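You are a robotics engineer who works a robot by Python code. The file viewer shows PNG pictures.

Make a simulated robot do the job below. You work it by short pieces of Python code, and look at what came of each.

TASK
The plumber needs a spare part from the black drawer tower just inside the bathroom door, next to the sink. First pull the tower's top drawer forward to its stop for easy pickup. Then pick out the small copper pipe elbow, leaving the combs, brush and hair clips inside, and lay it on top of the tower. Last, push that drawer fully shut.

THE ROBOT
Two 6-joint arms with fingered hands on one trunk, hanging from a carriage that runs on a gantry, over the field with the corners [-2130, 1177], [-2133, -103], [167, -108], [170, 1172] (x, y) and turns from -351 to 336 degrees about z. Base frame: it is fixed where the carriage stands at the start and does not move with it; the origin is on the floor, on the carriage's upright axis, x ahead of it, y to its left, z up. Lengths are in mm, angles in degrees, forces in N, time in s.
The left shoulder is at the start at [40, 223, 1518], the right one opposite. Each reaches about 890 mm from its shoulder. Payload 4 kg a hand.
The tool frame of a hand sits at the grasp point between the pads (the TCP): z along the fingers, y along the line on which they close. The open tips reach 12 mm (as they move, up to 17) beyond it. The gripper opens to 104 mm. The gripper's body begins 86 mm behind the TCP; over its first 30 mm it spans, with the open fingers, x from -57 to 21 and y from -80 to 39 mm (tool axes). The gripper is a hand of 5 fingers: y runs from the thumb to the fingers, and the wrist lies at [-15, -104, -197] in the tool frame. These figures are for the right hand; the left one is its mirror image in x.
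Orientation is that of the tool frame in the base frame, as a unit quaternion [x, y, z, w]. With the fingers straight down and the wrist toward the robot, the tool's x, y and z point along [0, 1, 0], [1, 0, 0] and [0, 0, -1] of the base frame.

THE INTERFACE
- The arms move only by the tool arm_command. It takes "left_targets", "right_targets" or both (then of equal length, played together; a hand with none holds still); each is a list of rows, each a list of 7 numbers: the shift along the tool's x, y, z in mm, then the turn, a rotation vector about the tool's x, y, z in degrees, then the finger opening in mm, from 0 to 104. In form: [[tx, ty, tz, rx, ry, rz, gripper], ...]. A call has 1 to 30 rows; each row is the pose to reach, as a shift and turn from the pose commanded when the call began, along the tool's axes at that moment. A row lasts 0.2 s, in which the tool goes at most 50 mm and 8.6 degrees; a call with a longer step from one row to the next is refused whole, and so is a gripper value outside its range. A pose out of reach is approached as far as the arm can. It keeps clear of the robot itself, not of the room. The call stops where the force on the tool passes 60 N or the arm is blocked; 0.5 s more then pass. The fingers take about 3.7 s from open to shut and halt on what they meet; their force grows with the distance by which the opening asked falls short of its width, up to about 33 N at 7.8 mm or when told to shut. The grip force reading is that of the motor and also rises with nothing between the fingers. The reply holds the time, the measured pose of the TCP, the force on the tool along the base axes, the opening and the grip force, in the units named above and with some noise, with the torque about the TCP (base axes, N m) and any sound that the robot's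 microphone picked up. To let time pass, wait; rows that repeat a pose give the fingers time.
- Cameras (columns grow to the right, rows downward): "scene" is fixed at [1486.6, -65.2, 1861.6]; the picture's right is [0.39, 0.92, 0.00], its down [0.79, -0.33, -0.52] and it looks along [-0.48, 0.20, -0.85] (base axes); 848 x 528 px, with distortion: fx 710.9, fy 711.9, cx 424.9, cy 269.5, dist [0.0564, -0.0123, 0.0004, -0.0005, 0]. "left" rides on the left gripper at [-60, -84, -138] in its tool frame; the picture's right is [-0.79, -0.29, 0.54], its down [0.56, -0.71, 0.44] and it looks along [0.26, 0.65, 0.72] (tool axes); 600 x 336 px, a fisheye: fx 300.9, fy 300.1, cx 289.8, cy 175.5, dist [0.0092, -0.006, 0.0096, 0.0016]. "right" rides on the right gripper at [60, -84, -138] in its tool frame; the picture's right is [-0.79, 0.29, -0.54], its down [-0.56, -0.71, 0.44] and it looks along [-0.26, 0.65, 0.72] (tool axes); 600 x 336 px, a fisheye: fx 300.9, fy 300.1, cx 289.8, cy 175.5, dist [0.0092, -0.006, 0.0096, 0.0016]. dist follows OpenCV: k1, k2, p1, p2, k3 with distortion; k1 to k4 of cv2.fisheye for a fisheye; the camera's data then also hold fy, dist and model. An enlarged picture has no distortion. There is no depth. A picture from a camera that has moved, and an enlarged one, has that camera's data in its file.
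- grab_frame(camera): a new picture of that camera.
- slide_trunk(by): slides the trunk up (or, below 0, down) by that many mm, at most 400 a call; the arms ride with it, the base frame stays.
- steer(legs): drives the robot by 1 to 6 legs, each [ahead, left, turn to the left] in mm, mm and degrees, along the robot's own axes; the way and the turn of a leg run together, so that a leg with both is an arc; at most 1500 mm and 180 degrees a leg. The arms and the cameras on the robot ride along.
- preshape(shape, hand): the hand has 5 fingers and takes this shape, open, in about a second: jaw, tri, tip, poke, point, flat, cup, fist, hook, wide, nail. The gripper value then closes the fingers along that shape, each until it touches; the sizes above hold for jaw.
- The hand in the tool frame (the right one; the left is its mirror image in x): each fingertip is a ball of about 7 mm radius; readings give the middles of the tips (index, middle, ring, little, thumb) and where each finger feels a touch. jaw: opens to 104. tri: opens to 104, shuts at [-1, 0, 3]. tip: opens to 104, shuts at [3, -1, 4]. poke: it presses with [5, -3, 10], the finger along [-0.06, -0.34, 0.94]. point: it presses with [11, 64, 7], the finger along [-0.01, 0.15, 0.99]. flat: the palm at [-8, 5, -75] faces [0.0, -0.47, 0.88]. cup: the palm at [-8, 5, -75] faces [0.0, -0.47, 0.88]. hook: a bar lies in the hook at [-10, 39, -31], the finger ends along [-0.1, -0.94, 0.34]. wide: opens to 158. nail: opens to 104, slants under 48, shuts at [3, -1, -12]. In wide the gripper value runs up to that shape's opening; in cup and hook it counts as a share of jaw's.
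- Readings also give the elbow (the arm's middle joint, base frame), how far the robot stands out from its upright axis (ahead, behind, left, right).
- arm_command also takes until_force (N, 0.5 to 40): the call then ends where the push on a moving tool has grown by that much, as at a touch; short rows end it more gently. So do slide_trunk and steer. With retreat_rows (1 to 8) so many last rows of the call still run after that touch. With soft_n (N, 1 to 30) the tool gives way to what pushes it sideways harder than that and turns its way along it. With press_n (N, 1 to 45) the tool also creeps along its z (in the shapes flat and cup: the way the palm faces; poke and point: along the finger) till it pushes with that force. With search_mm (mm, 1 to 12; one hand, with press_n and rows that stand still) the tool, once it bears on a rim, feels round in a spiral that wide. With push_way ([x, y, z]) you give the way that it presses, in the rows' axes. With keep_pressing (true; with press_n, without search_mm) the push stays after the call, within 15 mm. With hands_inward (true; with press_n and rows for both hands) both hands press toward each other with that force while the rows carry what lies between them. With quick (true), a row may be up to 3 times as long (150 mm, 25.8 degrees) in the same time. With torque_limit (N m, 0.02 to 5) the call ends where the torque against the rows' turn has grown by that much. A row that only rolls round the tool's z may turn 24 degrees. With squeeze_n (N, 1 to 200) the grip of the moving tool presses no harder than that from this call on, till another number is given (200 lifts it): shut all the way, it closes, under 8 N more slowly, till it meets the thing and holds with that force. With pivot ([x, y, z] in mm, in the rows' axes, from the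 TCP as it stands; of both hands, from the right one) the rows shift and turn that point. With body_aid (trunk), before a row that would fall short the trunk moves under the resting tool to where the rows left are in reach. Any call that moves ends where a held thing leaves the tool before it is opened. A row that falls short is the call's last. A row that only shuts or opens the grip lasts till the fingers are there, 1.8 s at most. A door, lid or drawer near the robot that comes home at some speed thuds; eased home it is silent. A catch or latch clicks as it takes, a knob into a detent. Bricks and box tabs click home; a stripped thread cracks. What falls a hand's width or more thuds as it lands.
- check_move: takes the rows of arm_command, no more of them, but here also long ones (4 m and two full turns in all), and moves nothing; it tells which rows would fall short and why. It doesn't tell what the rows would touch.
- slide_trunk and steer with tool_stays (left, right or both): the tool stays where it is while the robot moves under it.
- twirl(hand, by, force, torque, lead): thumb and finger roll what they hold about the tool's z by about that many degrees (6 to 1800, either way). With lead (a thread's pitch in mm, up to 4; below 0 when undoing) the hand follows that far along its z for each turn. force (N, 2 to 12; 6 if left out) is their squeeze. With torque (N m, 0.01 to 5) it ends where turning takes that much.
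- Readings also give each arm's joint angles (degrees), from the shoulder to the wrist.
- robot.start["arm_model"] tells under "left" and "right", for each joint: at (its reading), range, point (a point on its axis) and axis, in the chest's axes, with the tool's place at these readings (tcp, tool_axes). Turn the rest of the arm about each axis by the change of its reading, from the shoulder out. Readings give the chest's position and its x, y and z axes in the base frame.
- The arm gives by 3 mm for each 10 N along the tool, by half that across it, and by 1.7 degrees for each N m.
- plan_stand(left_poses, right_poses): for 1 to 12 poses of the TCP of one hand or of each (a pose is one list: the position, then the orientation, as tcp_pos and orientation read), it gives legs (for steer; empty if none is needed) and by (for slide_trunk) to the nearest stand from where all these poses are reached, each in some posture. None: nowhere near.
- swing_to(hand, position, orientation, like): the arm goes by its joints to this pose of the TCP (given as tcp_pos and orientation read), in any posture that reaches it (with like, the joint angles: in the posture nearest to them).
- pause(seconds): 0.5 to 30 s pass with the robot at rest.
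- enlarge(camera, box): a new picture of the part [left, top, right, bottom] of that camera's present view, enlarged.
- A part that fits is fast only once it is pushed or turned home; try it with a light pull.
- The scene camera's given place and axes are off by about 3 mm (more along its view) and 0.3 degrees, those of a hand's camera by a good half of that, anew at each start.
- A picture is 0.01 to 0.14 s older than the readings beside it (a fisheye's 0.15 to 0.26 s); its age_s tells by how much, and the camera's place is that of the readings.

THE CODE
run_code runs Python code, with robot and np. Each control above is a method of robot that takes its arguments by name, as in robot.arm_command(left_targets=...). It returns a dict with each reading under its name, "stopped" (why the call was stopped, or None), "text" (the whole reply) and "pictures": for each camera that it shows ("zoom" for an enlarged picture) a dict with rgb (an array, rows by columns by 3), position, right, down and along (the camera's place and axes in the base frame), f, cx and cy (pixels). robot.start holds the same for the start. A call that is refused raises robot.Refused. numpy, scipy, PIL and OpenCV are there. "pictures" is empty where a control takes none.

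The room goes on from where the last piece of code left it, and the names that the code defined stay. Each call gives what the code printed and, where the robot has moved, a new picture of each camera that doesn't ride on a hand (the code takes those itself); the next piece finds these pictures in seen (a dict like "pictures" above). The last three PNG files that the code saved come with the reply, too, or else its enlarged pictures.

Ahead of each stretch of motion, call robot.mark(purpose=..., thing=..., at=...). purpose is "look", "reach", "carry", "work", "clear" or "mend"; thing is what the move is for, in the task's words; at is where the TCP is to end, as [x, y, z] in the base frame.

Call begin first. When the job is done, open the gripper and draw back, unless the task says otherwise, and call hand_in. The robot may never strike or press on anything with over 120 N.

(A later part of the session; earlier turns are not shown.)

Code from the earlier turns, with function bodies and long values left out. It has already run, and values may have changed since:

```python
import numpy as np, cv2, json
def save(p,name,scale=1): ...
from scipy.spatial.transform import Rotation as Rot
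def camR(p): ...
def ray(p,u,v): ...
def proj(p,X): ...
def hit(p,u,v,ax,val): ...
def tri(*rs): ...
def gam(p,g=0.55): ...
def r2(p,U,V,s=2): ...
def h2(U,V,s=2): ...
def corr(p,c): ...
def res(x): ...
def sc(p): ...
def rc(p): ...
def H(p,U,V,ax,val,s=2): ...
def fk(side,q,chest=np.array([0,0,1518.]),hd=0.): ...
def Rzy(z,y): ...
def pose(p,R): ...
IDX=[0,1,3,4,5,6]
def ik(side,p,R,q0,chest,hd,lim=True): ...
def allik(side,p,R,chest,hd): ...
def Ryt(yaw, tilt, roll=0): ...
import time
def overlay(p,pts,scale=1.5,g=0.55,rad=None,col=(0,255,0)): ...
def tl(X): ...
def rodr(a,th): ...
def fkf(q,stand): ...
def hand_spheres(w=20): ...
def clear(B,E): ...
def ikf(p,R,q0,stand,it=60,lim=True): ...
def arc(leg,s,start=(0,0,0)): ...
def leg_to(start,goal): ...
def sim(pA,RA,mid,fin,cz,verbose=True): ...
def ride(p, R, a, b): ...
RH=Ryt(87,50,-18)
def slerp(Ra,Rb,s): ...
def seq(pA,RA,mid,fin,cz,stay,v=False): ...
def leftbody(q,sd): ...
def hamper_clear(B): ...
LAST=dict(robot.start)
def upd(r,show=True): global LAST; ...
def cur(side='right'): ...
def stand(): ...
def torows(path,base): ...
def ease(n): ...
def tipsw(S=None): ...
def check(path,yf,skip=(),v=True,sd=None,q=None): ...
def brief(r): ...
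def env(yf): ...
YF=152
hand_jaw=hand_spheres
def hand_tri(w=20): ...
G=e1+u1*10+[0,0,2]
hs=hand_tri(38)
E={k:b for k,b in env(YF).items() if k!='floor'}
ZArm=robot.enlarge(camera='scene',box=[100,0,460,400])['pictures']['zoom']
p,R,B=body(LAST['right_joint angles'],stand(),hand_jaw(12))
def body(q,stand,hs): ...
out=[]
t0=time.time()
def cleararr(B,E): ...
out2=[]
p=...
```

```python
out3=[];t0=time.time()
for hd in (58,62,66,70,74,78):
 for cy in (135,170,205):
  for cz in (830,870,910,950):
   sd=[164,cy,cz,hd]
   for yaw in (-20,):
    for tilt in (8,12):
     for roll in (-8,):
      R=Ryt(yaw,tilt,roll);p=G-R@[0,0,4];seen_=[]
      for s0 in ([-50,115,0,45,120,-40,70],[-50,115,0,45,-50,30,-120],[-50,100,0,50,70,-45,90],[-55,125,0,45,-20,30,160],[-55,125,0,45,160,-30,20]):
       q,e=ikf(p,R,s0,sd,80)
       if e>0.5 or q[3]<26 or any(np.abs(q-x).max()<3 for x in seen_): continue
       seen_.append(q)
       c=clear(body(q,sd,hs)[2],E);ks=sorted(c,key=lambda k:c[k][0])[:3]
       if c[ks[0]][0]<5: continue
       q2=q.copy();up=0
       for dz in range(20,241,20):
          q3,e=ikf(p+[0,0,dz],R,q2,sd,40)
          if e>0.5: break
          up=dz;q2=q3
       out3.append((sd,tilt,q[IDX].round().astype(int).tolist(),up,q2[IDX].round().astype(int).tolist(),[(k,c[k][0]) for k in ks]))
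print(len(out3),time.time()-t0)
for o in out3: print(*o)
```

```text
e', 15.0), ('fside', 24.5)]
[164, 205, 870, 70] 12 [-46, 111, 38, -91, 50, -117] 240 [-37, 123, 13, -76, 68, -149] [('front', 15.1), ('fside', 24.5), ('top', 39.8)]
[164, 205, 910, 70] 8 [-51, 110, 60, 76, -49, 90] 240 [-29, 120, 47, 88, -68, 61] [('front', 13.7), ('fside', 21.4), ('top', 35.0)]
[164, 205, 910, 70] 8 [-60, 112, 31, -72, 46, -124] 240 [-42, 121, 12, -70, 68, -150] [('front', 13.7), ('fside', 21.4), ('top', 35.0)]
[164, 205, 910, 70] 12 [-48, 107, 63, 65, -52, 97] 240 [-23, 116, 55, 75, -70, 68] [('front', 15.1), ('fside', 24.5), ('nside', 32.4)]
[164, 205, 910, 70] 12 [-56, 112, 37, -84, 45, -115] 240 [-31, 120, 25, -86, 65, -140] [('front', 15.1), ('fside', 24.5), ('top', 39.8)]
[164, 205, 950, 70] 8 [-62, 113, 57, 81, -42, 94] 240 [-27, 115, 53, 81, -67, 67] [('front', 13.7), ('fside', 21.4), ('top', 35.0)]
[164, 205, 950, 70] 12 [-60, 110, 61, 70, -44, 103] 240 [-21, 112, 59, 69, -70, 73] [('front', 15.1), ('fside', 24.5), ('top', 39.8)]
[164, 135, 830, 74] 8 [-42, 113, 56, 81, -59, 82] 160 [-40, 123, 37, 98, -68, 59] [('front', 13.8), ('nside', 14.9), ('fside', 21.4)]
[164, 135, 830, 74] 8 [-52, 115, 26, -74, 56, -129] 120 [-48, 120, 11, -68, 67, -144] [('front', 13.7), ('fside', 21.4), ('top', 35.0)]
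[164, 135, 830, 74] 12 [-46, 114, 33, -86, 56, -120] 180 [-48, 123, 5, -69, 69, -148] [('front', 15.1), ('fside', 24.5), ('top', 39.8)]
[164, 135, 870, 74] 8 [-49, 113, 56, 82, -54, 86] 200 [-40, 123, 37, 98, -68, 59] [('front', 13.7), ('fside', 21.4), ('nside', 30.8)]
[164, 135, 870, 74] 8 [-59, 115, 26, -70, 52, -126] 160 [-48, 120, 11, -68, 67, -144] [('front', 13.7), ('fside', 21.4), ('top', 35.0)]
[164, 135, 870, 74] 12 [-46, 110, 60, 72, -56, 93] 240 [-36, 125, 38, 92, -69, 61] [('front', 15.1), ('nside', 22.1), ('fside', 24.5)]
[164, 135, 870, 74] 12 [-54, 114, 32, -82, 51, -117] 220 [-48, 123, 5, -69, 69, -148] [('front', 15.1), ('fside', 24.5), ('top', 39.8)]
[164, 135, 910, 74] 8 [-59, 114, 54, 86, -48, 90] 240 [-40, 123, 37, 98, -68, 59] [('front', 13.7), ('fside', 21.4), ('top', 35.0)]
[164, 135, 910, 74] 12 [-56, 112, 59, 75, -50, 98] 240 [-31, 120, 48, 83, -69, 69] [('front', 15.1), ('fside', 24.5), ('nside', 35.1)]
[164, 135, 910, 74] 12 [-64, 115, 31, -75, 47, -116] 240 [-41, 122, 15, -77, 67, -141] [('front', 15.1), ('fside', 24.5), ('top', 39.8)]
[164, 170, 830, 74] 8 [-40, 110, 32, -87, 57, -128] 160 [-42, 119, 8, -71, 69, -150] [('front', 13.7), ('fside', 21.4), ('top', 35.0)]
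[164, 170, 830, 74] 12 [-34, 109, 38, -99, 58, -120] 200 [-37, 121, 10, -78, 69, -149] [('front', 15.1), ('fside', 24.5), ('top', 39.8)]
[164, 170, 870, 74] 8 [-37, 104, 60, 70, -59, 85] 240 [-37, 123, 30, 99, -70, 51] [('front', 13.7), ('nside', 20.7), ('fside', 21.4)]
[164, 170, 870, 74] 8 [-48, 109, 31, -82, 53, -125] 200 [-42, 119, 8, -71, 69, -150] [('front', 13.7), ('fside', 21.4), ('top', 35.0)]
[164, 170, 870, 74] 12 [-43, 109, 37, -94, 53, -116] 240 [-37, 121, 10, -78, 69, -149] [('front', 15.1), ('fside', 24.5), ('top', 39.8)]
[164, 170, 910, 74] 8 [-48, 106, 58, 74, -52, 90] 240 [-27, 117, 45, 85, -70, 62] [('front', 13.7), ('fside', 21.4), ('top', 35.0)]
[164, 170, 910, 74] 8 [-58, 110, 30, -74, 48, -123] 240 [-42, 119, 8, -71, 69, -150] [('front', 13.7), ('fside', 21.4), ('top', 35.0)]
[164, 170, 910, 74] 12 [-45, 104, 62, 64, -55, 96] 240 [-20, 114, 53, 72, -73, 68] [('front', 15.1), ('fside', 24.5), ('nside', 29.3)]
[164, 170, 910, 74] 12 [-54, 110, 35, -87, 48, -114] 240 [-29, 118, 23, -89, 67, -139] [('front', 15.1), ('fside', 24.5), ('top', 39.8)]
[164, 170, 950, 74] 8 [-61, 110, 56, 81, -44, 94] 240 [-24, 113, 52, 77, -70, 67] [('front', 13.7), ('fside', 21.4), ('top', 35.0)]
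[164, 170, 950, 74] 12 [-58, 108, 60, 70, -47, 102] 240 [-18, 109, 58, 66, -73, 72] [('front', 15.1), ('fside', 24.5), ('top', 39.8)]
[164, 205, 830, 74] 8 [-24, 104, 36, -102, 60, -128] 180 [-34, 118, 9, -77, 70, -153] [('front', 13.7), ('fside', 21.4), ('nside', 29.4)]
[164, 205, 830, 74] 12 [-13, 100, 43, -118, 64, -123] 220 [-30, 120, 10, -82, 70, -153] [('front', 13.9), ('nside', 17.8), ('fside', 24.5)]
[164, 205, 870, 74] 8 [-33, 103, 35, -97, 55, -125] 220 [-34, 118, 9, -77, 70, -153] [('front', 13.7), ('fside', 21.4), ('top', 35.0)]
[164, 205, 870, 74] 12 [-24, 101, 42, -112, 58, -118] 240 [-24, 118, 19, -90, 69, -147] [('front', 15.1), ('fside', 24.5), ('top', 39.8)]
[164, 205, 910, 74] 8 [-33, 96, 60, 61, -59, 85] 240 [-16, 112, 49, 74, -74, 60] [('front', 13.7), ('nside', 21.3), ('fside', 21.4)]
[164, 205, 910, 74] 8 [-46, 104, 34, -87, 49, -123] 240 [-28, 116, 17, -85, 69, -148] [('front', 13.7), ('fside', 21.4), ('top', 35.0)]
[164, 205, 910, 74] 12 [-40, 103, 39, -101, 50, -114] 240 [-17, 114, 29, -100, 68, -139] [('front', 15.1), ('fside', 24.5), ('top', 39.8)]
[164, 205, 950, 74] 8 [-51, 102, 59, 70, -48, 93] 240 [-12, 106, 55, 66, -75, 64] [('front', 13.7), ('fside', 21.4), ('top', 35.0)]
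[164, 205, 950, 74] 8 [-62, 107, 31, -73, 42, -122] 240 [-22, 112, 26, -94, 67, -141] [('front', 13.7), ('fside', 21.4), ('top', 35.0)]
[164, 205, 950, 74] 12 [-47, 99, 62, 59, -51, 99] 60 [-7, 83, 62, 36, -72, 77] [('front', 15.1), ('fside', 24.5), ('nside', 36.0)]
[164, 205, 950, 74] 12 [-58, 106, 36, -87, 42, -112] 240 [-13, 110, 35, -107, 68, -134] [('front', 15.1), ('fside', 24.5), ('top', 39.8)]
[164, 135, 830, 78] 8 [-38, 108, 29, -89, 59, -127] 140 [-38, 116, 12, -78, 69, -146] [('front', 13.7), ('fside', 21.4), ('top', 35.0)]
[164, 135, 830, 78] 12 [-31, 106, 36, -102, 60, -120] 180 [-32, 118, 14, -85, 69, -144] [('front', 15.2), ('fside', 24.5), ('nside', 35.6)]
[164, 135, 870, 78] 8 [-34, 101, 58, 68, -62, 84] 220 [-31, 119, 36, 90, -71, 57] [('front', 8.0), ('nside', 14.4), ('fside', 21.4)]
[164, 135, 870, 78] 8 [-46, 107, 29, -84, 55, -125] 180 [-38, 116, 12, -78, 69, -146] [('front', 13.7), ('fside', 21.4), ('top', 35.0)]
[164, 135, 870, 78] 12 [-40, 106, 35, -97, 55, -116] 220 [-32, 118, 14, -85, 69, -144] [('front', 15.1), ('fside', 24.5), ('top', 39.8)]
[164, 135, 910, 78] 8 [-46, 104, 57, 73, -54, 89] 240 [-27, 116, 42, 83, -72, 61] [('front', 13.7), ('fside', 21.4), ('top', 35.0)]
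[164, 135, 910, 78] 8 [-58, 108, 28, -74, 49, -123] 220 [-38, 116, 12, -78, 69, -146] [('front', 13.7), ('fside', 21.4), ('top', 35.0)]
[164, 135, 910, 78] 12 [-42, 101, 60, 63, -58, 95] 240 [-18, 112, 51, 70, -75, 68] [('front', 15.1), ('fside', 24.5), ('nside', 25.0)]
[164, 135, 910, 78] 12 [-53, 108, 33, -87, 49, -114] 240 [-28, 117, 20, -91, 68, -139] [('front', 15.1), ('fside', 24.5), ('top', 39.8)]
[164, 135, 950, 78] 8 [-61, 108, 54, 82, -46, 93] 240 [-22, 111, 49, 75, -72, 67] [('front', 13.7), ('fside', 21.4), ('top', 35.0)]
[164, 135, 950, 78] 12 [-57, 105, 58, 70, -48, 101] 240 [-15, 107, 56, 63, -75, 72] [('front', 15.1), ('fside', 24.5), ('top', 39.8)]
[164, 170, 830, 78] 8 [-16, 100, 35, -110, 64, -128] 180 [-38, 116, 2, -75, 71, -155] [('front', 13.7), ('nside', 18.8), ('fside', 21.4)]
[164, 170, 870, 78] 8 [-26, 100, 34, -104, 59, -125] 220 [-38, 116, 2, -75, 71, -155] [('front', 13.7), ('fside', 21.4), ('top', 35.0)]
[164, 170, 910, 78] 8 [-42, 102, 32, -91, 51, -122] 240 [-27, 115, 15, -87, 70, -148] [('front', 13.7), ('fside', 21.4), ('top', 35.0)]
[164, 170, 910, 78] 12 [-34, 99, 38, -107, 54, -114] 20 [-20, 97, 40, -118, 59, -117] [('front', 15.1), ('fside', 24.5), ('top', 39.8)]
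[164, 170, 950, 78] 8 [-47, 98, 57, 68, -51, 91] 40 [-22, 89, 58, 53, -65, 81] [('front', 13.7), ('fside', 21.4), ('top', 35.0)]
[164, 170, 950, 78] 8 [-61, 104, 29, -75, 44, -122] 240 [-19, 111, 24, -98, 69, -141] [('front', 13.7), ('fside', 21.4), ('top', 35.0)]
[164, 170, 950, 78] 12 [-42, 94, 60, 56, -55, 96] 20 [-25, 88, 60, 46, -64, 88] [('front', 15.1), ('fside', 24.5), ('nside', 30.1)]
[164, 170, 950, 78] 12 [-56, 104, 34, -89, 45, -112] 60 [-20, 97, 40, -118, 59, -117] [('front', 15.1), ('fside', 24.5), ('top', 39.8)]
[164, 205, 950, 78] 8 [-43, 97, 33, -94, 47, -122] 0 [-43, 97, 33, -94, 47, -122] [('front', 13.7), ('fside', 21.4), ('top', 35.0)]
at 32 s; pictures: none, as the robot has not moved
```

```python
for o in out3:
    if o[2][4]<0 and o[0][3]<=70 and o[3]>=200: print(*o)
print()
for sd in ([164,190,890,66],[164,160,890,70]):
  for n,p in [('placeA',[925,420,865]),('placeB',[1075,410,865])]:
    for yaw in (-20,10,40,70):
      for tilt,roll in ((8,-8),):
        q,e=ikf(p,Ryt(yaw,tilt,roll),[-35,125,0,70,90,-60,40],sd,150)
        c=clear(body(q,sd,hand_tri(36))[2],{k:b for k,b in E.items() if k!='top'});ks=sorted(c,key=lambda k:c[k][0])[:3]
        print(sd,n,yaw,q[IDX].round().astype(int).tolist(),round(e,1),[(k,c[k]) for k in ks])
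```

```text
[164, 205, 870, 58] 12 [-65, 133, 54, 93, -44, 91] 200 [-54, 139, 36, 111, -59, 60] [('front', 15.1), ('nside', 23.9), ('fside', 24.5)]
[164, 170, 870, 62] 12 [-64, 131, 54, 92, -46, 91] 200 [-53, 137, 36, 109, -61, 62] [('front', 15.2), ('nside', 24.3), ('fside', 24.5)]
[164, 205, 830, 62] 12 [-52, 125, 60, 84, -50, 89] 200 [-49, 136, 32, 109, -63, 55] [('front', 15.1), ('nside', 17.5), ('fside', 24.5)]
[164, 205, 870, 62] 8 [-61, 127, 54, 96, -45, 84] 200 [-55, 135, 27, 117, -63, 51] [('front', 13.7), ('fside', 21.4), ('nside', 34.6)]
[164, 205, 870, 62] 12 [-58, 125, 59, 83, -47, 94] 240 [-49, 136, 32, 109, -63, 55] [('front', 15.1), ('fside', 24.6), ('nside', 27.7)]
[164, 205, 910, 62] 12 [-65, 126, 58, 84, -42, 98] 240 [-44, 132, 46, 99, -60, 66] [('front', 15.1), ('fside', 24.5), ('nside', 35.1)]
[164, 135, 870, 66] 12 [-64, 129, 53, 92, -48, 91] 200 [-53, 135, 33, 109, -63, 62] [('front', 15.1), ('nside', 23.6), ('fside', 24.5)]
[164, 170, 830, 66] 12 [-51, 122, 59, 82, -53, 89] 200 [-49, 134, 31, 107, -65, 56] [('front', 15.1), ('nside', 16.2), ('fside', 24.5)]
[164, 170, 870, 66] 8 [-60, 124, 53, 94, -48, 85] 200 [-55, 133, 26, 116, -65, 52] [('front', 13.7), ('fside', 21.4), ('nside', 34.0)]
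[164, 170, 870, 66] 12 [-57, 122, 59, 82, -49, 94] 240 [-49, 134, 31, 107, -65, 56] [('front', 15.1), ('fside', 24.6), ('nside', 27.5)]
[164, 170, 910, 66] 12 [-64, 124, 57, 84, -45, 98] 240 [-42, 130, 45, 96, -63, 67] [('front', 15.1), ('fside', 24.5), ('nside', 35.5)]
[164, 205, 830, 66] 12 [-43, 116, 63, 74, -55, 89] 220 [-41, 131, 34, 102, -66, 54] [('nside', 13.0), ('front', 15.1), ('fside', 24.5)]
[164, 205, 870, 66] 8 [-53, 118, 58, 85, -49, 86] 220 [-45, 130, 33, 107, -65, 53] [('front', 13.7), ('fside', 21.4), ('nside', 35.0)]
[164, 205, 870, 66] 12 [-50, 116, 63, 74, -51, 94] 240 [-37, 128, 42, 95, -65, 60] [('front', 15.1), ('fside', 24.5), ('nside', 26.8)]
[164, 205, 910, 66] 8 [-61, 119, 57, 87, -44, 90] 240 [-41, 127, 41, 101, -64, 59] [('front', 13.7), ('fside', 21.4), ('top', 35.0)]
[164, 205, 910, 66] 12 [-58, 117, 61, 75, -46, 99] 240 [-34, 124, 52, 87, -64, 68] [('front', 15.1), ('fside', 24.6), ('nside', 36.9)]
[164, 135, 870, 70] 12 [-56, 120, 58, 82, -51, 94] 220 [-44, 130, 37, 100, -66, 62] [('front', 15.1), ('fside', 24.5), ('nside', 26.6)]
[164, 135, 910, 70] 12 [-64, 121, 56, 85, -46, 97] 240 [-42, 128, 43, 95, -65, 67] [('front', 15.1), ('fside', 24.5), ('nside', 35.0)]
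[164, 170, 830, 70] 12 [-41, 113, 62, 72, -58, 89] 220 [-41, 129, 32, 100, -68, 55] [('front', 8.6), ('nside', 10.1), ('fside', 24.5)]
[164, 170, 870, 70] 8 [-51, 115, 57, 83, -52, 86] 220 [-45, 128, 31, 105, -67, 54] [('front', 13.7), ('fside', 21.4), ('nside', 33.3)]
[164, 170, 870, 70] 12 [-48, 113, 62, 72, -54, 94] 240 [-36, 126, 41, 93, -67, 61] [('front', 15.1), ('fside', 24.5), ('nside', 24.9)]
[164, 170, 910, 70] 8 [-59, 117, 56, 86, -46, 90] 240 [-40, 125, 40, 98, -66, 60] [('front', 13.7), ('fside', 21.4), ('top', 35.0)]
[164, 170, 910, 70] 12 [-57, 115, 60, 75, -48, 99] 240 [-32, 122, 51, 85, -67, 69] [('front', 15.1), ('fside', 24.5), ('nside', 36.6)]
[164, 205, 830, 70] 8 [-34, 108, 61, 72, -60, 81] 200 [-37, 125, 33, 100, -68, 51] [('front', 7.4), ('nside', 8.2), ('fside', 21.4)]
[164, 205, 870, 70] 8 [-41, 108, 61, 73, -55, 85] 240 [-37, 125, 33, 100, -68, 51] [('front', 13.7), ('fside', 21.4), ('nside', 26.7)]
[164, 205, 870, 70] 12 [-38, 105, 65, 63, -58, 91] 240 [-26, 121, 48, 83, -69, 62] [('front', 12.3), ('nside', 15.0), ('fside', 24.5)]
[164, 205, 910, 70] 8 [-51, 110, 60, 76, -49, 90] 240 [-29, 120, 47, 88, -68, 61] [('front', 13.7), ('fside', 21.4), ('top', 35.0)]
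[164, 205, 910, 70] 12 [-48, 107, 63, 65, -52, 97] 240 [-23, 116, 55, 75, -70, 68] [('front', 15.1), ('fside', 24.5), ('nside', 32.4)]
[164, 205, 950, 70] 8 [-62, 113, 57, 81, -42, 94] 240 [-27, 115, 53, 81, -67, 67] [('front', 13.7), ('fside', 21.4), ('top', 35.0)]
[164, 205, 950, 70] 12 [-60, 110, 61, 70, -44, 103] 240 [-21, 112, 59, 69, -70, 73] [('front', 15.1), ('fside', 24.5), ('top', 39.8)]

[164, 190, 890, 66] placeA -20 [-31, 147, 86, 101, -73, 101] 15.2 [('white', (-23.5, 58)), ('wall', (1.2, 76)), ('red', (24.1, 2))]
[164, 190, 890, 66] placeA 10 [-17, 135, 100, 81, -61, 86] 0.1 [('white', (-16.1, 58)), ('red', (19.4, 12)), ('wall', (48.3, 81))]
[164, 190, 890, 66] placeA 40 [-5, 119, 103, 76, -52, 54] 0.0 [('white', (-8.6, 58)), ('red', (21.0, 12)), ('wall', (76.9, 85))]
[164, 190, 890, 66] placeA 70 [-1, 116, 95, 105, -42, 3] 0.0 [('white', (13.1, 49)), ('red', (23.2, 54)), ('npost', (99.5, 42))]
[164, 190, 890, 66] placeB -20 [-66, 147, 22, 124, -70, 63] 29.4 [('wall', (-33.3, 74)), ('red', (-12.4, 58)), ('white', (-3.0, 84))]
[164, 190, 890, 66] placeB 10 [-43, 139, 55, 109, -47, 53] 0.0 [('red', (-2.8, 49)), ('white', (5.5, 86)), ('can', (16.6, 0))]
[164, 190, 890, 66] placeB 40 [-38, 135, 53, 134, -36, 5] 0.0 [('can', (12.2, 3)), ('red', (17.6, 48)), ('ring', (38.9, 17))]
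[164, 190, 890, 66] placeB 70 [-46, 134, 31, 164, -53, -53] 68.9 [('red', (38.9, 0)), ('ring', (43.9, 17)), ('can', (45.8, 12))]
[164, 160, 890, 70] placeA -20 [-31, 146, 84, 100, -76, 102] 0.1 [('white', (-16.1, 58)), ('wall', (0.6, 76)), ('red', (23.2, 3))]
[164, 160, 890, 70] placeA 10 [-16, 131, 99, 79, -65, 86] 0.0 [('white', (-16.1, 58)), ('red', (19.4, 12)), ('wall', (53.8, 82))]
[164, 160, 890, 70] placeA 40 [-2, 115, 102, 73, -57, 54] 0.0 [('white', (-8.6, 58)), ('red', (21.0, 12)), ('wall', (78.7, 86))]
[164, 160, 890, 70] placeA 70 [5, 109, 95, 97, -49, 7] 0.0 [('white', (13.1, 49)), ('red', (23.2, 54)), ('npost', (99.5, 42))]
[164, 160, 890, 70] placeB -20 [-66, 145, 10, 128, -73, 58] 92.3 [('wall', (-35.7, 74)), ('red', (5.7, 38)), ('white', (35.6, 81))]
[164, 160, 890, 70] placeB 10 [-43, 136, 53, 107, -49, 53] 0.0 [('red', (-2.8, 49)), ('white', (5.1, 86)), ('can', (16.6, 0))]
[164, 160, 890, 70] placeB 40 [-36, 131, 53, 128, -37, 9] 0.0 [('can', (12.2, 3)), ('red', (17.6, 48)), ('ring', (38.9, 17))]
[164, 160, 890, 70] placeB 70 [-46, 131, 28, 164, -54, -51] 59.9 [('red', (37.1, 0)), ('ring', (41.5, 17)), ('can', (41.6, 12))]
at 32 s; pictures: none, as the robot has not moved
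```

```python
ZTr=robot.enlarge(camera='scene',box=[130,0,450,60])['pictures']['zoom']
s_=stand();Rz_=Rot.from_euler('z',s_[3],degrees=True).as_matrix()
pts=np.array([[x,y,z] for x in (0,100) for y in (-150,0,150) for z in (0,-100)])@Rz_.T+s_[:3]
o=overlay(sc(ZTr),pts,2)
for P_,lab in zip(pts,[(x,y,z) for x in (0,100) for y in (-150,0,150) for z in (0,-100)]):
    u,v=(proj(sc(ZTr),P_)[0]+.5)*2;cv2.putText(o['rgb'],str(lab),(int(u)+4,int(v)),0,.5,(0,255,0),1)
save(o,'z1.png')
```

```text
at 32 s; pictures: z1.png
```

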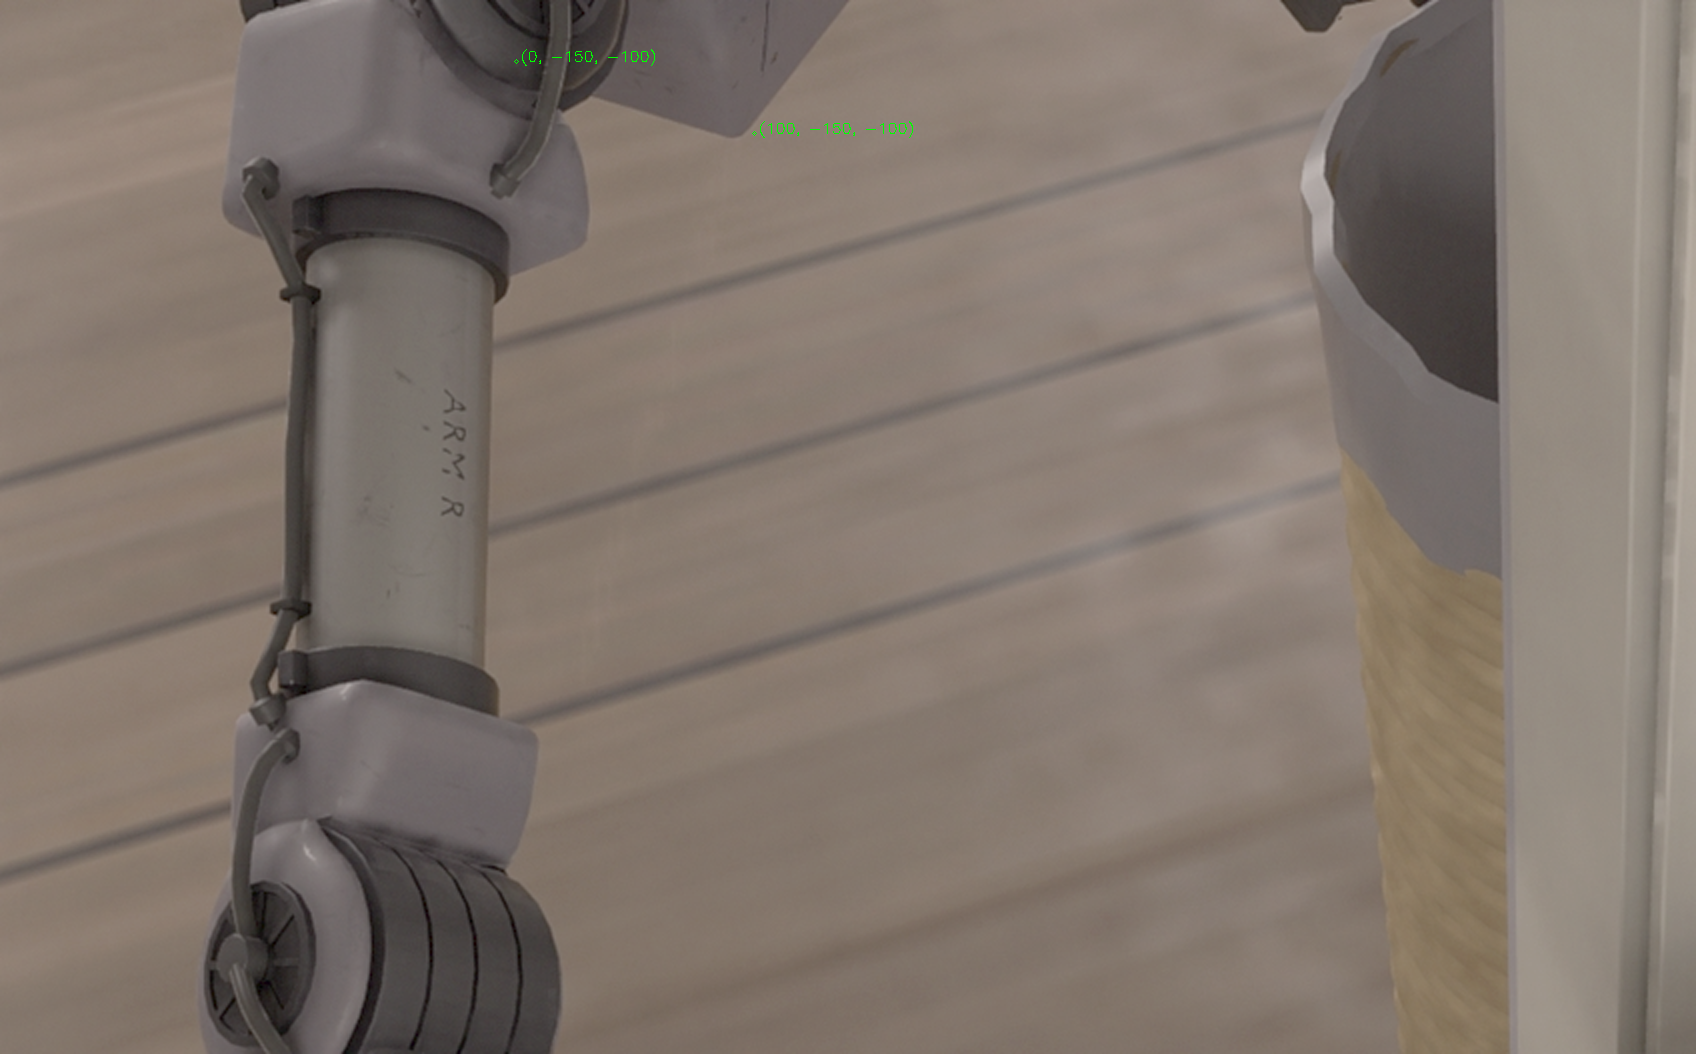

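```python
s0=stand();st0=np.array([s0[0],s0[1],s0[3]]);res_=[]
for fin in ([163,200,67],[163,170,68]):
 lg=leg_to(st0,fin)
 for x in (1000,1030,1060):
  for y in (100,140,180,220):
   for z in (960,1000):
    for yaw in (10,30,50):
     R=Ryt(yaw,12,-8);q=np.array([-35,135,0,50,100,-50,30.]);Q=[]
     for s in np.linspace(0,1,7):
        a=arc(lg,s,st0);q,e=ikf([x,y,z],R,q,[a[0],a[1],1014,a[2]],80)
        if e>0.5: break
        Q.append(q[IDX])
     else:
        Q=np.array(Q)
        if Q[:,2].min()>28 and Q[:,1].max()<143 and Q[:,1].min()>97 and Q[:,0].min()>-60: print(fin,x,y,z,yaw,Q[0].round(),Q[-1].round())
```

```text
at 32 s; pictures: none, as the robot has not moved
```

```python
FIN=[163,203,68];RP=Ryt(-20,9,-8);GP=G-RP@[0,0,4]
qP,e=ikf(GP,RP,[-55,115,0,58,80,-48,90],[163,203,905,68]);print(qP,e)
# A: how far can the body turn under a resting hand in the present posture
for pz,R in [([1010,80,800],RH),([1040,70,880],Ryt(55,35,-12)),([1060,90,900],Ryt(35,25,-10)),([1060,120,900],Ryt(20,20,-8)),([1040,120,900],Ryt(0,15,-8))]:
    q,e=ikf(pz,R,[30,50,0,50,60,-55,-10],stand(),200);lg=leg_to(st0,FIN);print('--',pz,q[IDX].round(),round(e,1))
    for s in np.linspace(0,1,9)[1:]:
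        a=arc(lg,s,st0);q,e=ikf(pz,R,q,[a[0],a[1],1014,a[2]],150)
        print('   ',a[2].round(),q[IDX].round(),round(e,1))
        if e>.5: break
```

```text
[-55.2 114.5   0.   59.1  79.5 -47.1  91.6] 8.422814485061046e-05
-- [1010, 80, 800] [ 30.  63.  47. 137. -66. -95.] 0.0
    47.0 [ 21.  69.  47. 149. -65. -99.] 0.0
    50.0 [  10.   75.   44.  163.  -66. -105.] 0.0
    53.0 [   3.   79.   38.  164.  -72. -108.] 41.7
-- [1040, 70, 880] [  8.  80.  86.  89. -25. -20.] 0.0
    47.0 [-13. 102.  72. 164. -20. -75.] 22.1
-- [1060, 90, 900] [ 37.  54.  84.  38. -61.   2.] 0.0
    47.0 [ 23.  68.  88.  46. -53.  12.] 0.0
    50.0 [  2.  86.  88.  55. -38.  28.] 42.9
-- [1060, 120, 900] [ 48.  40.  78.  14. -74.   9.] 0.0
    47.0 [ 41.  49.  83.  20. -74.  15.] 0.0
    50.0 [ 31.  61.  87.  28. -70.  23.] 0.0
    53.0 [  9.  82.  90.  41. -58.  41.] 9.8
-- [1040, 120, 900] [ 54.  31.  73.  -9. -85.  21.] 0.0
    47.0 [ 49.  38.  78.  -3. -88.  24.] 0.0
    50.0 [ 43.  47.  83.   4. -89.  29.] 0.0
    53.0 [ 33.  59.  88.  14. -89.  37.] 0.0
    56.0 [  5.  86.  93.  38. -77.  62.] 9.4
at 32 s; pictures: none, as the robot has not moved
```

```python
def check(path,yf,skip=(),v=True,sd=None,q=None,hand=None,extra=None):
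    q=np.array(LAST['right_joint angles']) if q is None else np.array(q);sd=sd or stand();worst=1e9;emax=0
    E={k:b for k,b in env(yf).items() if k not in skip}
    for p,R,w in path:
        hs_=(hand or hand_tri)(w)
        if extra is not None: hs_=np.vstack([hs_,extra])
        q,e=ikf(p,R,q,sd,100);c=clear(body(q,sd,hs_)[2],E);ks=sorted(c,key=lambda k:c[k][0])[:2];worst=min(worst,c[ks[0]][0]);emax=max(emax,e)
        if v: print(np.array(p).round(),q[IDX].round(),round(e,1),[(k,c[k]) for k in ks])
    return worst,emax,q
def bez(P,s):
    P=[np.array(p,float) for p in P]
    while len(P)>1: P=[a*(1-s)+b*s for a,b in zip(P,P[1:])]
    return P[0]
pK=np.array([1000,85,785.]);pO=np.array([1035,235,900.]);RO=Ryt(-8,14,-8)
path=[(bez([pK,[1003,75,880],[1015,140,915],pO],s),slerp(RH,RO,s**1.6),38) for s in ease(26)]
w_,e_,qO=check(path,YF,q=[30,63,0,47,137,-66,-95])
lg=leg_to(st0,FIN);q=qO
for s in np.linspace(0,1,9)[1:]:
    a=arc(lg,s,st0);_,_,q=check([(pO,RO,38)],YF,sd=[a[0],a[1],1014,a[2]],q=q)
sdF=[163,203,1014,68]
qU,e=ikf(np.r_[GP[:2],890],RP,[-40,115,0,58,80,-55,80],sdF);print(qU,e)
for s in np.linspace(0,1,7):
    p,R,B=body(q+(qU-q)*s,sdF,hand_tri(38));c=clear(B,env(YF));k=min(c,key=lambda k:c[k][0]);print(p,k,c[k])
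```

```text
[1000.   85.  790.] [ 25.  64.  51. 141. -63. -96.] 0.0 [('front', (39.1, 8)), ('bar', (42.0, 8))]
[1000.   84.  796.] [ 24.  65.  52. 142. -62. -95.] 0.0 [('front', (39.5, 8)), ('bar', (47.5, 8))]
[1001.   84.  803.] [ 22.  66.  54. 143. -60. -94.] 0.0 [('front', (39.6, 8)), ('bar', (54.0, 45))]
[1001.   84.  811.] [ 21.  68.  57. 144. -57. -92.] 0.0 [('front', (39.3, 8)), ('bar', (56.8, 45))]
[1002.   85.  819.] [ 19.  69.  60. 145. -54. -91.] 0.0 [('front', (39.1, 8)), ('bar', (60.3, 45))]
[1002.   86.  828.] [ 16.  71.  63. 147. -50. -89.] 0.0 [('front', (40.0, 8)), ('bar', (64.4, 45))]
[1003.   88.  837.] [ 13.  74.  67. 148. -45. -86.] 0.0 [('front', (41.9, 8)), ('bar', (69.0, 45))]
[1004.   91.  846.] [ 10.  76.  71. 149. -39. -83.] 0.0 [('front', (44.6, 8)), ('bar', (73.8, 45))]
[1005.   95.  855.] [  8.  79.  75. 149. -32. -79.] 0.0 [('front', (47.9, 8)), ('bar', (78.6, 45))]
[1006.  100.  863.] [  5.  82.  80. 146. -25. -72.] 0.1 [('front', (51.7, 8)), ('bar', (83.4, 45))]
[1008.  106.  871.] [  2.  85.  85. 137. -17. -59.] 0.0 [('front', (55.6, 8)), ('bar', (88.1, 45))]
[1009.  113.  878.] [ -4.  87.  93. 101.  -7. -19.] 0.0 [('front', (54.3, 45)), ('bar', (92.6, 45))]
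[1011.  121.  884.] [  3.  77.  95.  62. -17.  11.] 0.0 [('front', (51.2, 45)), ('bar', (97.1, 45))]
[1013.  129.  889.] [ 11.  69.  96.  50. -29.  17.] 0.1 [('front', (48.7, 45)), ('bar', (101.5, 45))]
[1015.  139.  893.] [ 18.  62.  97.  42. -41.  19.] 0.1 [('front', (47.2, 45)), ('bar', (106.1, 45))]
[1017.  148.  897.] [ 25.  55.  97.  33. -52.  20.] 0.0 [('front', (47.1, 45)), ('bar', (110.5, 45))]
[1019.  159.  900.] [ 32.  47.  95.  25. -62.  19.] 0.0 [('front', (48.7, 45)), ('bar', (114.8, 45))]
[1021.  169.  902.] [ 38.  41.  92.  16. -69.  19.] 0.0 [('front', (51.4, 45)), ('nside', (104.8, 81))]
[1023.  179.  903.] [ 43.  35.  89.   7. -74.  19.] 0.0 [('front', (54.0, 45)), ('nside', (86.3, 79))]
[1026.  190.  903.] [ 48.  29.  84.  -1. -77.  19.] 0.0 [('front', (58.0, 45)), ('nside', (72.8, 78))]
[1028.  200.  903.] [ 52.  25.  78.  -8. -79.  21.] 0.0 [('front', (63.1, 45)), ('nside', (69.9, 77))]
[1030.  209.  903.] [ 55.  22.  73. -15. -80.  23.] 0.0 [('front', (67.5, 76)), ('nside', (72.1, 76))]
[1031.  217.  902.] [ 59.  19.  67. -20. -81.  25.] 0.0 [('front', (72.7, 76)), ('nside', (77.3, 76))]
[1033.  224.  901.] [ 62.  18.  61. -25. -81.  28.] 0.0 [('white', (71.0, 87)), ('front', (80.0, 76))]
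[1034.  230.  901.] [ 65.  16.  55. -28. -81.  31.] 0.0 [('white', (59.7, 87)), ('front', (85.3, 45))]
[1035.  235.  900.] [ 67.  15.  51. -31. -81.  33.] 0.0 [('white', (52.1, 87)), ('wall', (81.1, 75))]
[1035.  235.  900.] [ 63.  20.  58. -27. -85.  32.] 0.1 [('white', (52.2, 87)), ('front', (79.1, 75))]
[1035.  235.  900.] [ 59.  26.  64. -23. -88.  31.] 0.1 [('white', (52.3, 87)), ('front', (65.0, 75))]
[1035.  235.  900.] [ 55.  32.  69. -19. -91.  32.] 0.1 [('front', (51.5, 75)), ('white', (52.2, 87))]
[1035.  235.  900.] [ 50.  39.  74. -13. -94.  34.] 0.0 [('front', (39.1, 75)), ('nside', (42.7, 75))]
[1035.  235.  900.] [ 44.  47.  79.  -5. -96.  38.] 0.0 [('front', (31.2, 75)), ('nside', (36.0, 75))]
[1035.  235.  900.] [ 35.  57.  84.   5. -97.  45.] 0.0 [('front', (36.3, 75)), ('nside', (41.2, 75))]
[1035.  235.  900.] [ 13.  78.  91.  28. -93.  65.] 7.3 [('white', (58.5, 87)), ('front', (90.5, 17))]
[1035.  235.  900.] [ 20.  74.  86.  23. -99.  58.] 31.5 [('white', (31.1, 87)), ('front', (76.1, 75))]
[-36.1 114.1   0.   59.2  77.9 -60.1  78.6] 0.008083144154225366
[1034.2  261.1  897.6] white (31.1, 87)
[1053.2  230.3  875.8] white (48.6, 87)
[1069.2  204.   865.5] front (39.4, 17)
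[1083.6  187.   865.3] front (33.2, 17)
[1097.6  183.3  872.2] front (39.0, 45)
[1111.1  195.5  882. ] front (50.8, 17)
[1123.2  224.9  890. ] front (69.5, 17)
at 32 s; pictures: none, as the robot has not moved
```

```python
def sm(s): s=np.clip(s,0,1);return 3*s*s-2*s**3
FIN=[163,190,66.5];CZ=890
print('pick',ikf(GP,RP,[-55,115,0,58,80,-48,90],[163,190,CZ,66.5]))
pO=np.array([1062,232,897.]);RO=Ryt(-5,15,-8)
def oriO(s): return Ryt(87+(-5-87)*np.clip((s-0.12)/0.88,0,1)**1.15,50+(15-50)*min(1,1-(1-s)**2),-18+10*s)
path=[(bez([pK,[1010,85,875],[1045,140,905],pO],s),oriO(s),38) for s in ease(22)]
w_,e_,qO=check(path,YF,q=[30,63,0,47,137,-66,-95])
lg=leg_to(st0,FIN);q=qO
for s in np.linspace(0,1,9)[1:].tolist()+[1.05,1.1]:
    a=arc(lg,s,st0);print(a,end=' ');_,_,q=check([(pO,RO,38)],YF,sd=[a[0],a[1],1014,a[2]],q=q)
    if s==1: qE=q
sdF=[163,190,1014,66.5]
qU,e=ikf(np.r_[GP[:2],890],RP,[-40,115,0,58,80,-55,80],sdF);print(qU,e)
for s in np.linspace(0,1,7):
    p,R,B=body(qE+(qU-qE)*s,sdF,hand_tri(38));c=clear(B,env(YF));k=min(c,key=lambda k:c[k][0]);print(p,k,c[k])
```

```text
pick (array([-58.1, 119.9,   0. ,  57.1,  85.8, -46.6,  89.7]), np.float64(0.0003743158247246145))
[1001.   85.  790.] [ 25.  64.  52. 139. -63. -95.] 0.0 [('front', (38.3, 8)), ('bar', (41.8, 8))]
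[1002.   85.  797.] [ 25.  65.  54. 137. -62. -92.] 0.0 [('front', (37.5, 8)), ('bar', (47.3, 8))]
[1003.   86.  806.] [ 26.  66.  56. 133. -62. -88.] 0.0 [('front', (36.3, 8)), ('bar', (54.0, 8))]
[1005.   87.  815.] [ 28.  66.  57. 128. -62. -84.] 0.0 [('front', (34.5, 8)), ('bar', (59.4, 45))]
[1007.   89.  825.] [ 25.  68.  64. 126. -57. -78.] 0.0 [('front', (32.8, 8)), ('bar', (64.4, 45))]
[1009.   92.  835.] [ 22.  70.  70. 121. -50. -70.] 0.0 [('front', (32.6, 8)), ('bar', (70.0, 45))]
[1013.   96.  845.] [ 19.  72.  77. 112. -45. -59.] 0.0 [('front', (33.8, 8)), ('bar', (75.8, 45))]
[1016.  102.  854.] [ 19.  71.  82.  99. -42. -44.] 0.0 [('front', (36.4, 8)), ('bar', (81.6, 45))]
[1020.  108.  863.] [ 21.  69.  86.  82. -44. -29.] 0.0 [('front', (40.1, 8)), ('bar', (87.2, 45))]
[1024.  115.  871.] [ 26.  64.  88.  67. -50. -18.] 0.0 [('front', (44.5, 8)), ('bar', (92.5, 45))]
[1028.  124.  878.] [ 31.  57.  88.  54. -58. -11.] 0.0 [('front', (49.3, 8)), ('bar', (97.5, 45))]
[1033.  134.  884.] [ 37.  51.  87.  42. -65.  -6.] 0.1 [('front', (49.0, 45)), ('bar', (102.3, 45))]
[1037.  144.  888.] [ 42.  45.  85.  31. -71.  -3.] 0.0 [('front', (47.1, 45)), ('bar', (107.2, 45))]
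[1041.  155.  892.] [ 47.  39.  82.  21. -75.  -0.] 0.0 [('front', (47.1, 45)), ('nside', (103.6, 78))]
[1045.  167.  895.] [ 51.  34.  77.  11. -77.   3.] 0.0 [('front', (49.3, 45)), ('nside', (84.7, 78))]
[1049.  178.  897.] [ 55.  30.  73.   2. -78.   6.] 0.0 [('front', (51.6, 45)), ('nside', (73.6, 76))]
[1052.  190.  898.] [ 58.  26.  68.  -5. -78.  11.] 0.0 [('front', (55.4, 45)), ('nside', (69.7, 76))]
[1055.  200.  898.] [ 61.  23.  62. -12. -77.  15.] 0.0 [('front', (60.8, 45)), ('nside', (72.6, 76))]
[1058.  210.  898.] [ 64.  21.  57. -18. -76.  20.] 0.0 [('front', (67.1, 45)), ('nside', (78.7, 75))]
[1059.  219.  898.] [ 66.  19.  52. -23. -75.  25.] 0.0 [('front', (73.5, 45)), ('white', (82.6, 87))]
[1061.  227.  897.] [ 68.  18.  47. -26. -75.  29.] 0.0 [('white', (70.8, 87)), ('front', (79.2, 45))]
[1062.  232.  897.] [ 70.  17.  43. -29. -74.  32.] 0.0 [('white', (62.6, 87)), ('front', (83.6, 45))]
[162.9 142.4  47.3] [1062.  232.  897.] [ 66.  21.  50. -26. -78.  30.] 0.1 [('white', (62.5, 86)), ('front', (78.4, 75))]
[163.9 149.2  50. ] [1062.  232.  897.] [ 62.  26.  56. -22. -81.  30.] 0.1 [('white', (62.3, 86)), ('front', (64.7, 75))]
[164.6 156.   52.8] [1062.  232.  897.] [ 58.  31.  62. -18. -84.  30.] 0.1 [('front', (52.3, 75)), ('nside', (55.0, 75))]
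[164.9 162.8  55.5] [1062.  232.  897.] [ 54.  37.  67. -13. -86.  31.] 0.1 [('front', (41.1, 75)), ('nside', (44.9, 75))]
[164.9 169.6  58.3] [1062.  232.  897.] [ 49.  44.  71.  -8. -88.  33.] 0.0 [('front', (32.6, 75)), ('nside', (37.5, 75))]
[164.6 176.4  61. ] [1062.  232.  897.] [ 42.  52.  76.  -0. -90.  38.] 0.0 [('front', (29.8, 75)), ('nside', (34.8, 75))]
[164.  183.2  63.8] [1062.  232.  897.] [ 32.  62.  80.  10. -90.  45.] 0.0 [('front', (45.2, 75)), ('nside', (49.9, 75))]
[163.  190.   66.5] [1062.  232.  897.] [ 11.  81.  86.  30. -85.  63.] 18.4 [('white', (65.1, 87)), ('front', (91.2, 17))]
[162.5 192.7  67.6] [1062.  232.  897.] [ 27.  69.  81.  17. -93.  50.] 14.1 [('white', (41.4, 87)), ('front', (57.4, 75))]
[162.  195.4  68.7] [1062.  232.  897.] [  8.  85.  83.  34. -86.  63.] 34.7 [('white', (51.3, 87)), ('red', (80.9, 66))]
[-43.5 120.1   0.   56.7  85.8 -56.8  79. ] 0.00015325630123701845
[1060.1  240.6  898.4] white (65.1, 87)
[1073.4  208.7  879.1] front (55.6, 17)
[1084.7  183.9  871.8] front (36.7, 45)
[1095.2  170.6  873.7] front (34.2, 45)
[1105.6  172.1  880.6] front (41.6, 45)
[1115.4  190.2  887.7] front (55.7, 17)
[1123.2  224.9  890. ] front (69.5, 17)
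at 32 s; pictures: none, as the robot has not moved
```

```python
res_=[]
for FIN_ in ([163,190,66],[163,160,68]):
 lg=leg_to(st0,FIN_)
 for x in (1055,1070,1085):
  for y in (240,260,280):
   for z in (897,):
    for yaw in (-5,10,25):
     for tilt,roll in ((15,-8),(12,0)):
      R=Ryt(yaw,tilt,roll);q=np.array([65,20,0,50,-20,-70,25.]);Q=[];wc=1e9
      for s in (0,.3,.6,.8,.9,1,1.07):
        a=arc(lg,s,st0);sd=[a[0],a[1],1014,a[2]];q,e=ikf([x,y,z],R,q,sd,80)
        if e>0.5: break
        Q.append(q[IDX]);wc=min(wc,cleararr(body(q,sd,hs)[2],E).min())
      else:
        Q=np.array(Q)
        if Q[:,2].min()>30 and wc>28: print(FIN_,x,y,z,yaw,tilt,roll,Q[0].round(),Q[-2].round(),round(wc))
```

```text
[163, 190, 66] 1070 260 897 -5 15 -8 [ 76.  14.  30. -33. -69.  37.] [ 33.  62.  77.   9. -89.  45.] 31
[163, 160, 68] 1055 260 897 -5 15 -8 [ 72.  14.  39. -32. -73.  34.] [ 31.  63.  80.  10. -92.  48.] 30
[163, 160, 68] 1055 280 897 -5 12 0 [ 73.  14.  39. -24. -73.  36.] [ 31.  65.  81.  18. -90.  53.] 35
[163, 160, 68] 1070 260 897 -5 15 -8 [ 76.  14.  30. -33. -69.  37.] [ 36.  60.  75.   6. -90.  44.] 31
at 32 s; pictures: none, as the robot has not moved
```

```python
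FIN=[163,200,64];CZ=875
qP,e=ikf(GP,RP,[-55,115,0,58,80,-48,90],[163,200,CZ,64]);print('pick',qP,e,clear(body(qP,[163,200,CZ,64],hs)[2],E))
pO=np.array([1060,252,897.]);RO=Ryt(-5,14,-6)
q,e=ikf(pO,RO,qO,stand());print(q,e);lg=leg_to(st0,FIN)
for s in (.25,.5,.75,.9,1,1.05,1.1):
    a=arc(lg,s,st0);print(a,end=' ');_,_,q=check([(pO,RO,38)],YF,sd=[a[0],a[1],1014,a[2]],q=q)
p,R=cur();print(p,tipsw())
# release: bar front at y=128.5 ; reverse of the way in
path=[([999.5,125.5,754.5],RH,10),([999.5,126.5,755.5],RH,15),([999.5,126,758],RH,20),([999.5,123.5,762],RH,25),([1000,119,767],RH,29),([1000,109,774],RH,32),([1000,95,781],RH,36),([1000,85,785],RH,40)]
check(path,YF,hand=hand_jaw)
```

```text
pick [-58.5 123.4   0.   56.3  89.1 -46.4  87.4] 0.017051859724691094 {'front': (14.0, 30), 'nside': (34.4, 80), 'fside': (22.2, 12), 'bar': (67.2, 56), 'lower': (108.2, 43), 'h2': (137.7, 45), 'top': (36.0, 67), 'npost': (111.4, 82), 'fpost': (130.3, 0), 'rail': (149.6, 66), 'sink': (78.2, 12), 'wall': (100.3, 73), 'wall2': (600.4, 68), 'bwall': (313.6, 66), 'white': (95.7, 85), 'red': (96.8, 67), 'can': (126.3, 66), 'ring': (120.6, 66), 'hamper': (141.7, 68), 'hook': (151.3, 69)}
[ 72.   15.4   0.   40.  -28.7 -73.3  33.6] 0.0036731632859949067
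[164.  151.7  49.4] [1060.  252.  897.] [ 65.  24.  54. -22. -80.  31.] 0.0 [('white', (53.1, 86)), ('nside', (74.4, 75))]
[165.  167.8  54.3] [1060.  252.  897.] [ 57.  34.  64. -15. -85.  31.] 0.0 [('front', (51.7, 75)), ('nside', (51.7, 75))]
[164.7 183.9  59.1] [1060.  252.  897.] [ 48.  46.  73.  -4. -89.  35.] 0.0 [('front', (33.2, 75)), ('nside', (37.4, 75))]
[163.8 193.6  62.1] [1060.  252.  897.] [ 39.  55.  78.   5. -91.  41.] 0.0 [('front', (32.9, 75)), ('nside', (37.9, 75))]
[163. 200.  64.] [1060.  252.  897.] [ 30.  64.  81.  14. -90.  48.] 0.0 [('front', (48.3, 75)), ('nside', (53.1, 75))]
[162.5 203.2  65. ] [1060.  252.  897.] [ 23.  71.  84.  22. -88.  54.] 0.0 [('white', (57.0, 87)), ('front', (72.2, 75))]
[161.9 206.4  65.9] [1060.  252.  897.] [ 14.  79.  85.  30. -85.  61.] 6.6 [('white', (57.4, 87)), ('red', (92.2, 66))]
[999.4 122.9 753.6] [[ 994.2  138.2  762. ]
 [1011.6  135.8  767.3]
 [1025.4  123.5  768.9]
 [1037.2  109.4  778.1]
 [1000.   120.6  754.6]]
[1000.  126.  754.] [ 28.  58.  50. 135. -61. -97.] 0.0 [('bar', (-5.3, 17)), ('front', (7.2, 8))]
[1000.  126.  756.] [ 27.  58.  50. 135. -61. -97.] 0.0 [('bar', (-2.3, 17)), ('front', (4.6, 8))]
[1000.  126.  758.] [ 27.  58.  51. 135. -61. -97.] 0.0 [('bar', (1.6, 8)), ('front', (3.5, 8))]
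[1000.  124.  762.] [ 27.  59.  51. 136. -61. -96.] 0.1 [('front', (4.4, 8)), ('bar', (5.8, 8))]
[1000  119  767] [ 27.  59.  52. 136. -61. -96.] 0.1 [('front', (7.6, 8)), ('bar', (11.2, 8))]
[1000  109  774] [ 26.  61.  52. 138. -61. -96.] 0.0 [('front', (16.6, 8)), ('bar', (19.1, 8))]
[1000   95  781] [ 25.  62.  51. 140. -62. -96.] 0.0 [('front', (29.4, 8)), ('bar', (29.6, 8))]
[1000   85  785] [ 25.  64.  50. 141. -63. -96.] 0.0 [('front', (38.1, 8)), ('bar', (38.1, 8))]
at 32 s; pictures: none, as the robot has not moved
```

```python
p,R=cur()
path=[([999.5,123.5,754.5],RH,20),([999.5,124,756],RH,25),([999.5,124,759],RH,28),([999.5,123,763.5],RH,31),([1000,118,769],RH,36),([1000,108,776],RH,42),([1000,95,782],RH,48),([1000,85,785],RH,54)]
robot.mark(purpose='clear',thing='top drawer handle',at=[1000,85,785])
brief(robot.arm_command(right_targets=torows(path,(p,R))))
robot.mark(purpose='reach',thing='copper pipe elbow',at=pO.tolist())
brief(robot.preshape(shape='tri',hand='right'))
ZF=robot.enlarge(camera='scene',box=[330,170,680,470])['pictures']['zoom'];save(gam(ZF,.5),'z1.png',2)
ZF2=robot.enlarge(camera='scene',box=[290,280,450,400])['pictures']['zoom']
B=body(LAST['right_joint angles'],stand(),hand_tri(104))[2];save(overlay(sc(ZF2),B[18:36,:3],2,rad=B[18:36,3]),'z2.png')
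```

```text
stopped: None
t: 35.1
right_tcp_pos: [1000.1, 82.4, 785.3]
right_orientation: [0.09, 0.893, 0.414, 0.153]
right_force: [0.2, -0.3, -0.4]
right_moment: [0.0, 0.01, 0.02]
right_width: 52.9
right_finger_force: 0.0
right_shape: jaw
right_fingertips: [[8.9, 34.4, 4.7], [-9.3, 34.8, 4.2], [-29.1, 34.0, -0.1], [-50.2, 33.3, -12.1], [0.2, -34.7, 2.6]]
right_joint angles: [25.0, 63.6, 0.0, 49.8, 141.0, -63.7, -96.7]
right_elbow: [628.4, -150.9, 888.9]
right joints allow a turn about the tool's z of: [20.0, -20.0]
robot x, y, heading: [161.4, 132.2, 44.5]
chest position: [161.0, 134.3, 1015.2]
stopped: None
t: 36.0
right_tcp_pos: [1000.3, 82.1, 785.5]
right_orientation: [0.09, 0.893, 0.414, 0.153]
right_force: [0.3, -0.2, 0.2]
right_moment: [0.0, 0.0, -0.02]
right_width: 103.4
right_finger_force: 0.0
right_shape: tri
right_fingertips: [[10.5, 58.8, 3.1], [-9.4, 57.7, 4.2], [-26.4, -8.3, -53.5], [-42.7, -10.3, -58.4], [0.6, -58.8, 1.8]]
right_joint angles: [25.0, 63.6, 0.0, 49.8, 141.1, -63.7, -96.7]
right_elbow: [629.7, -153.5, 889.5]
robot x, y, heading: [161.4, 132.2, 44.5]
chest position: [161.0, 134.2, 1015.2]
at 36 s; pictures: scene, z1.png, z2.png
```

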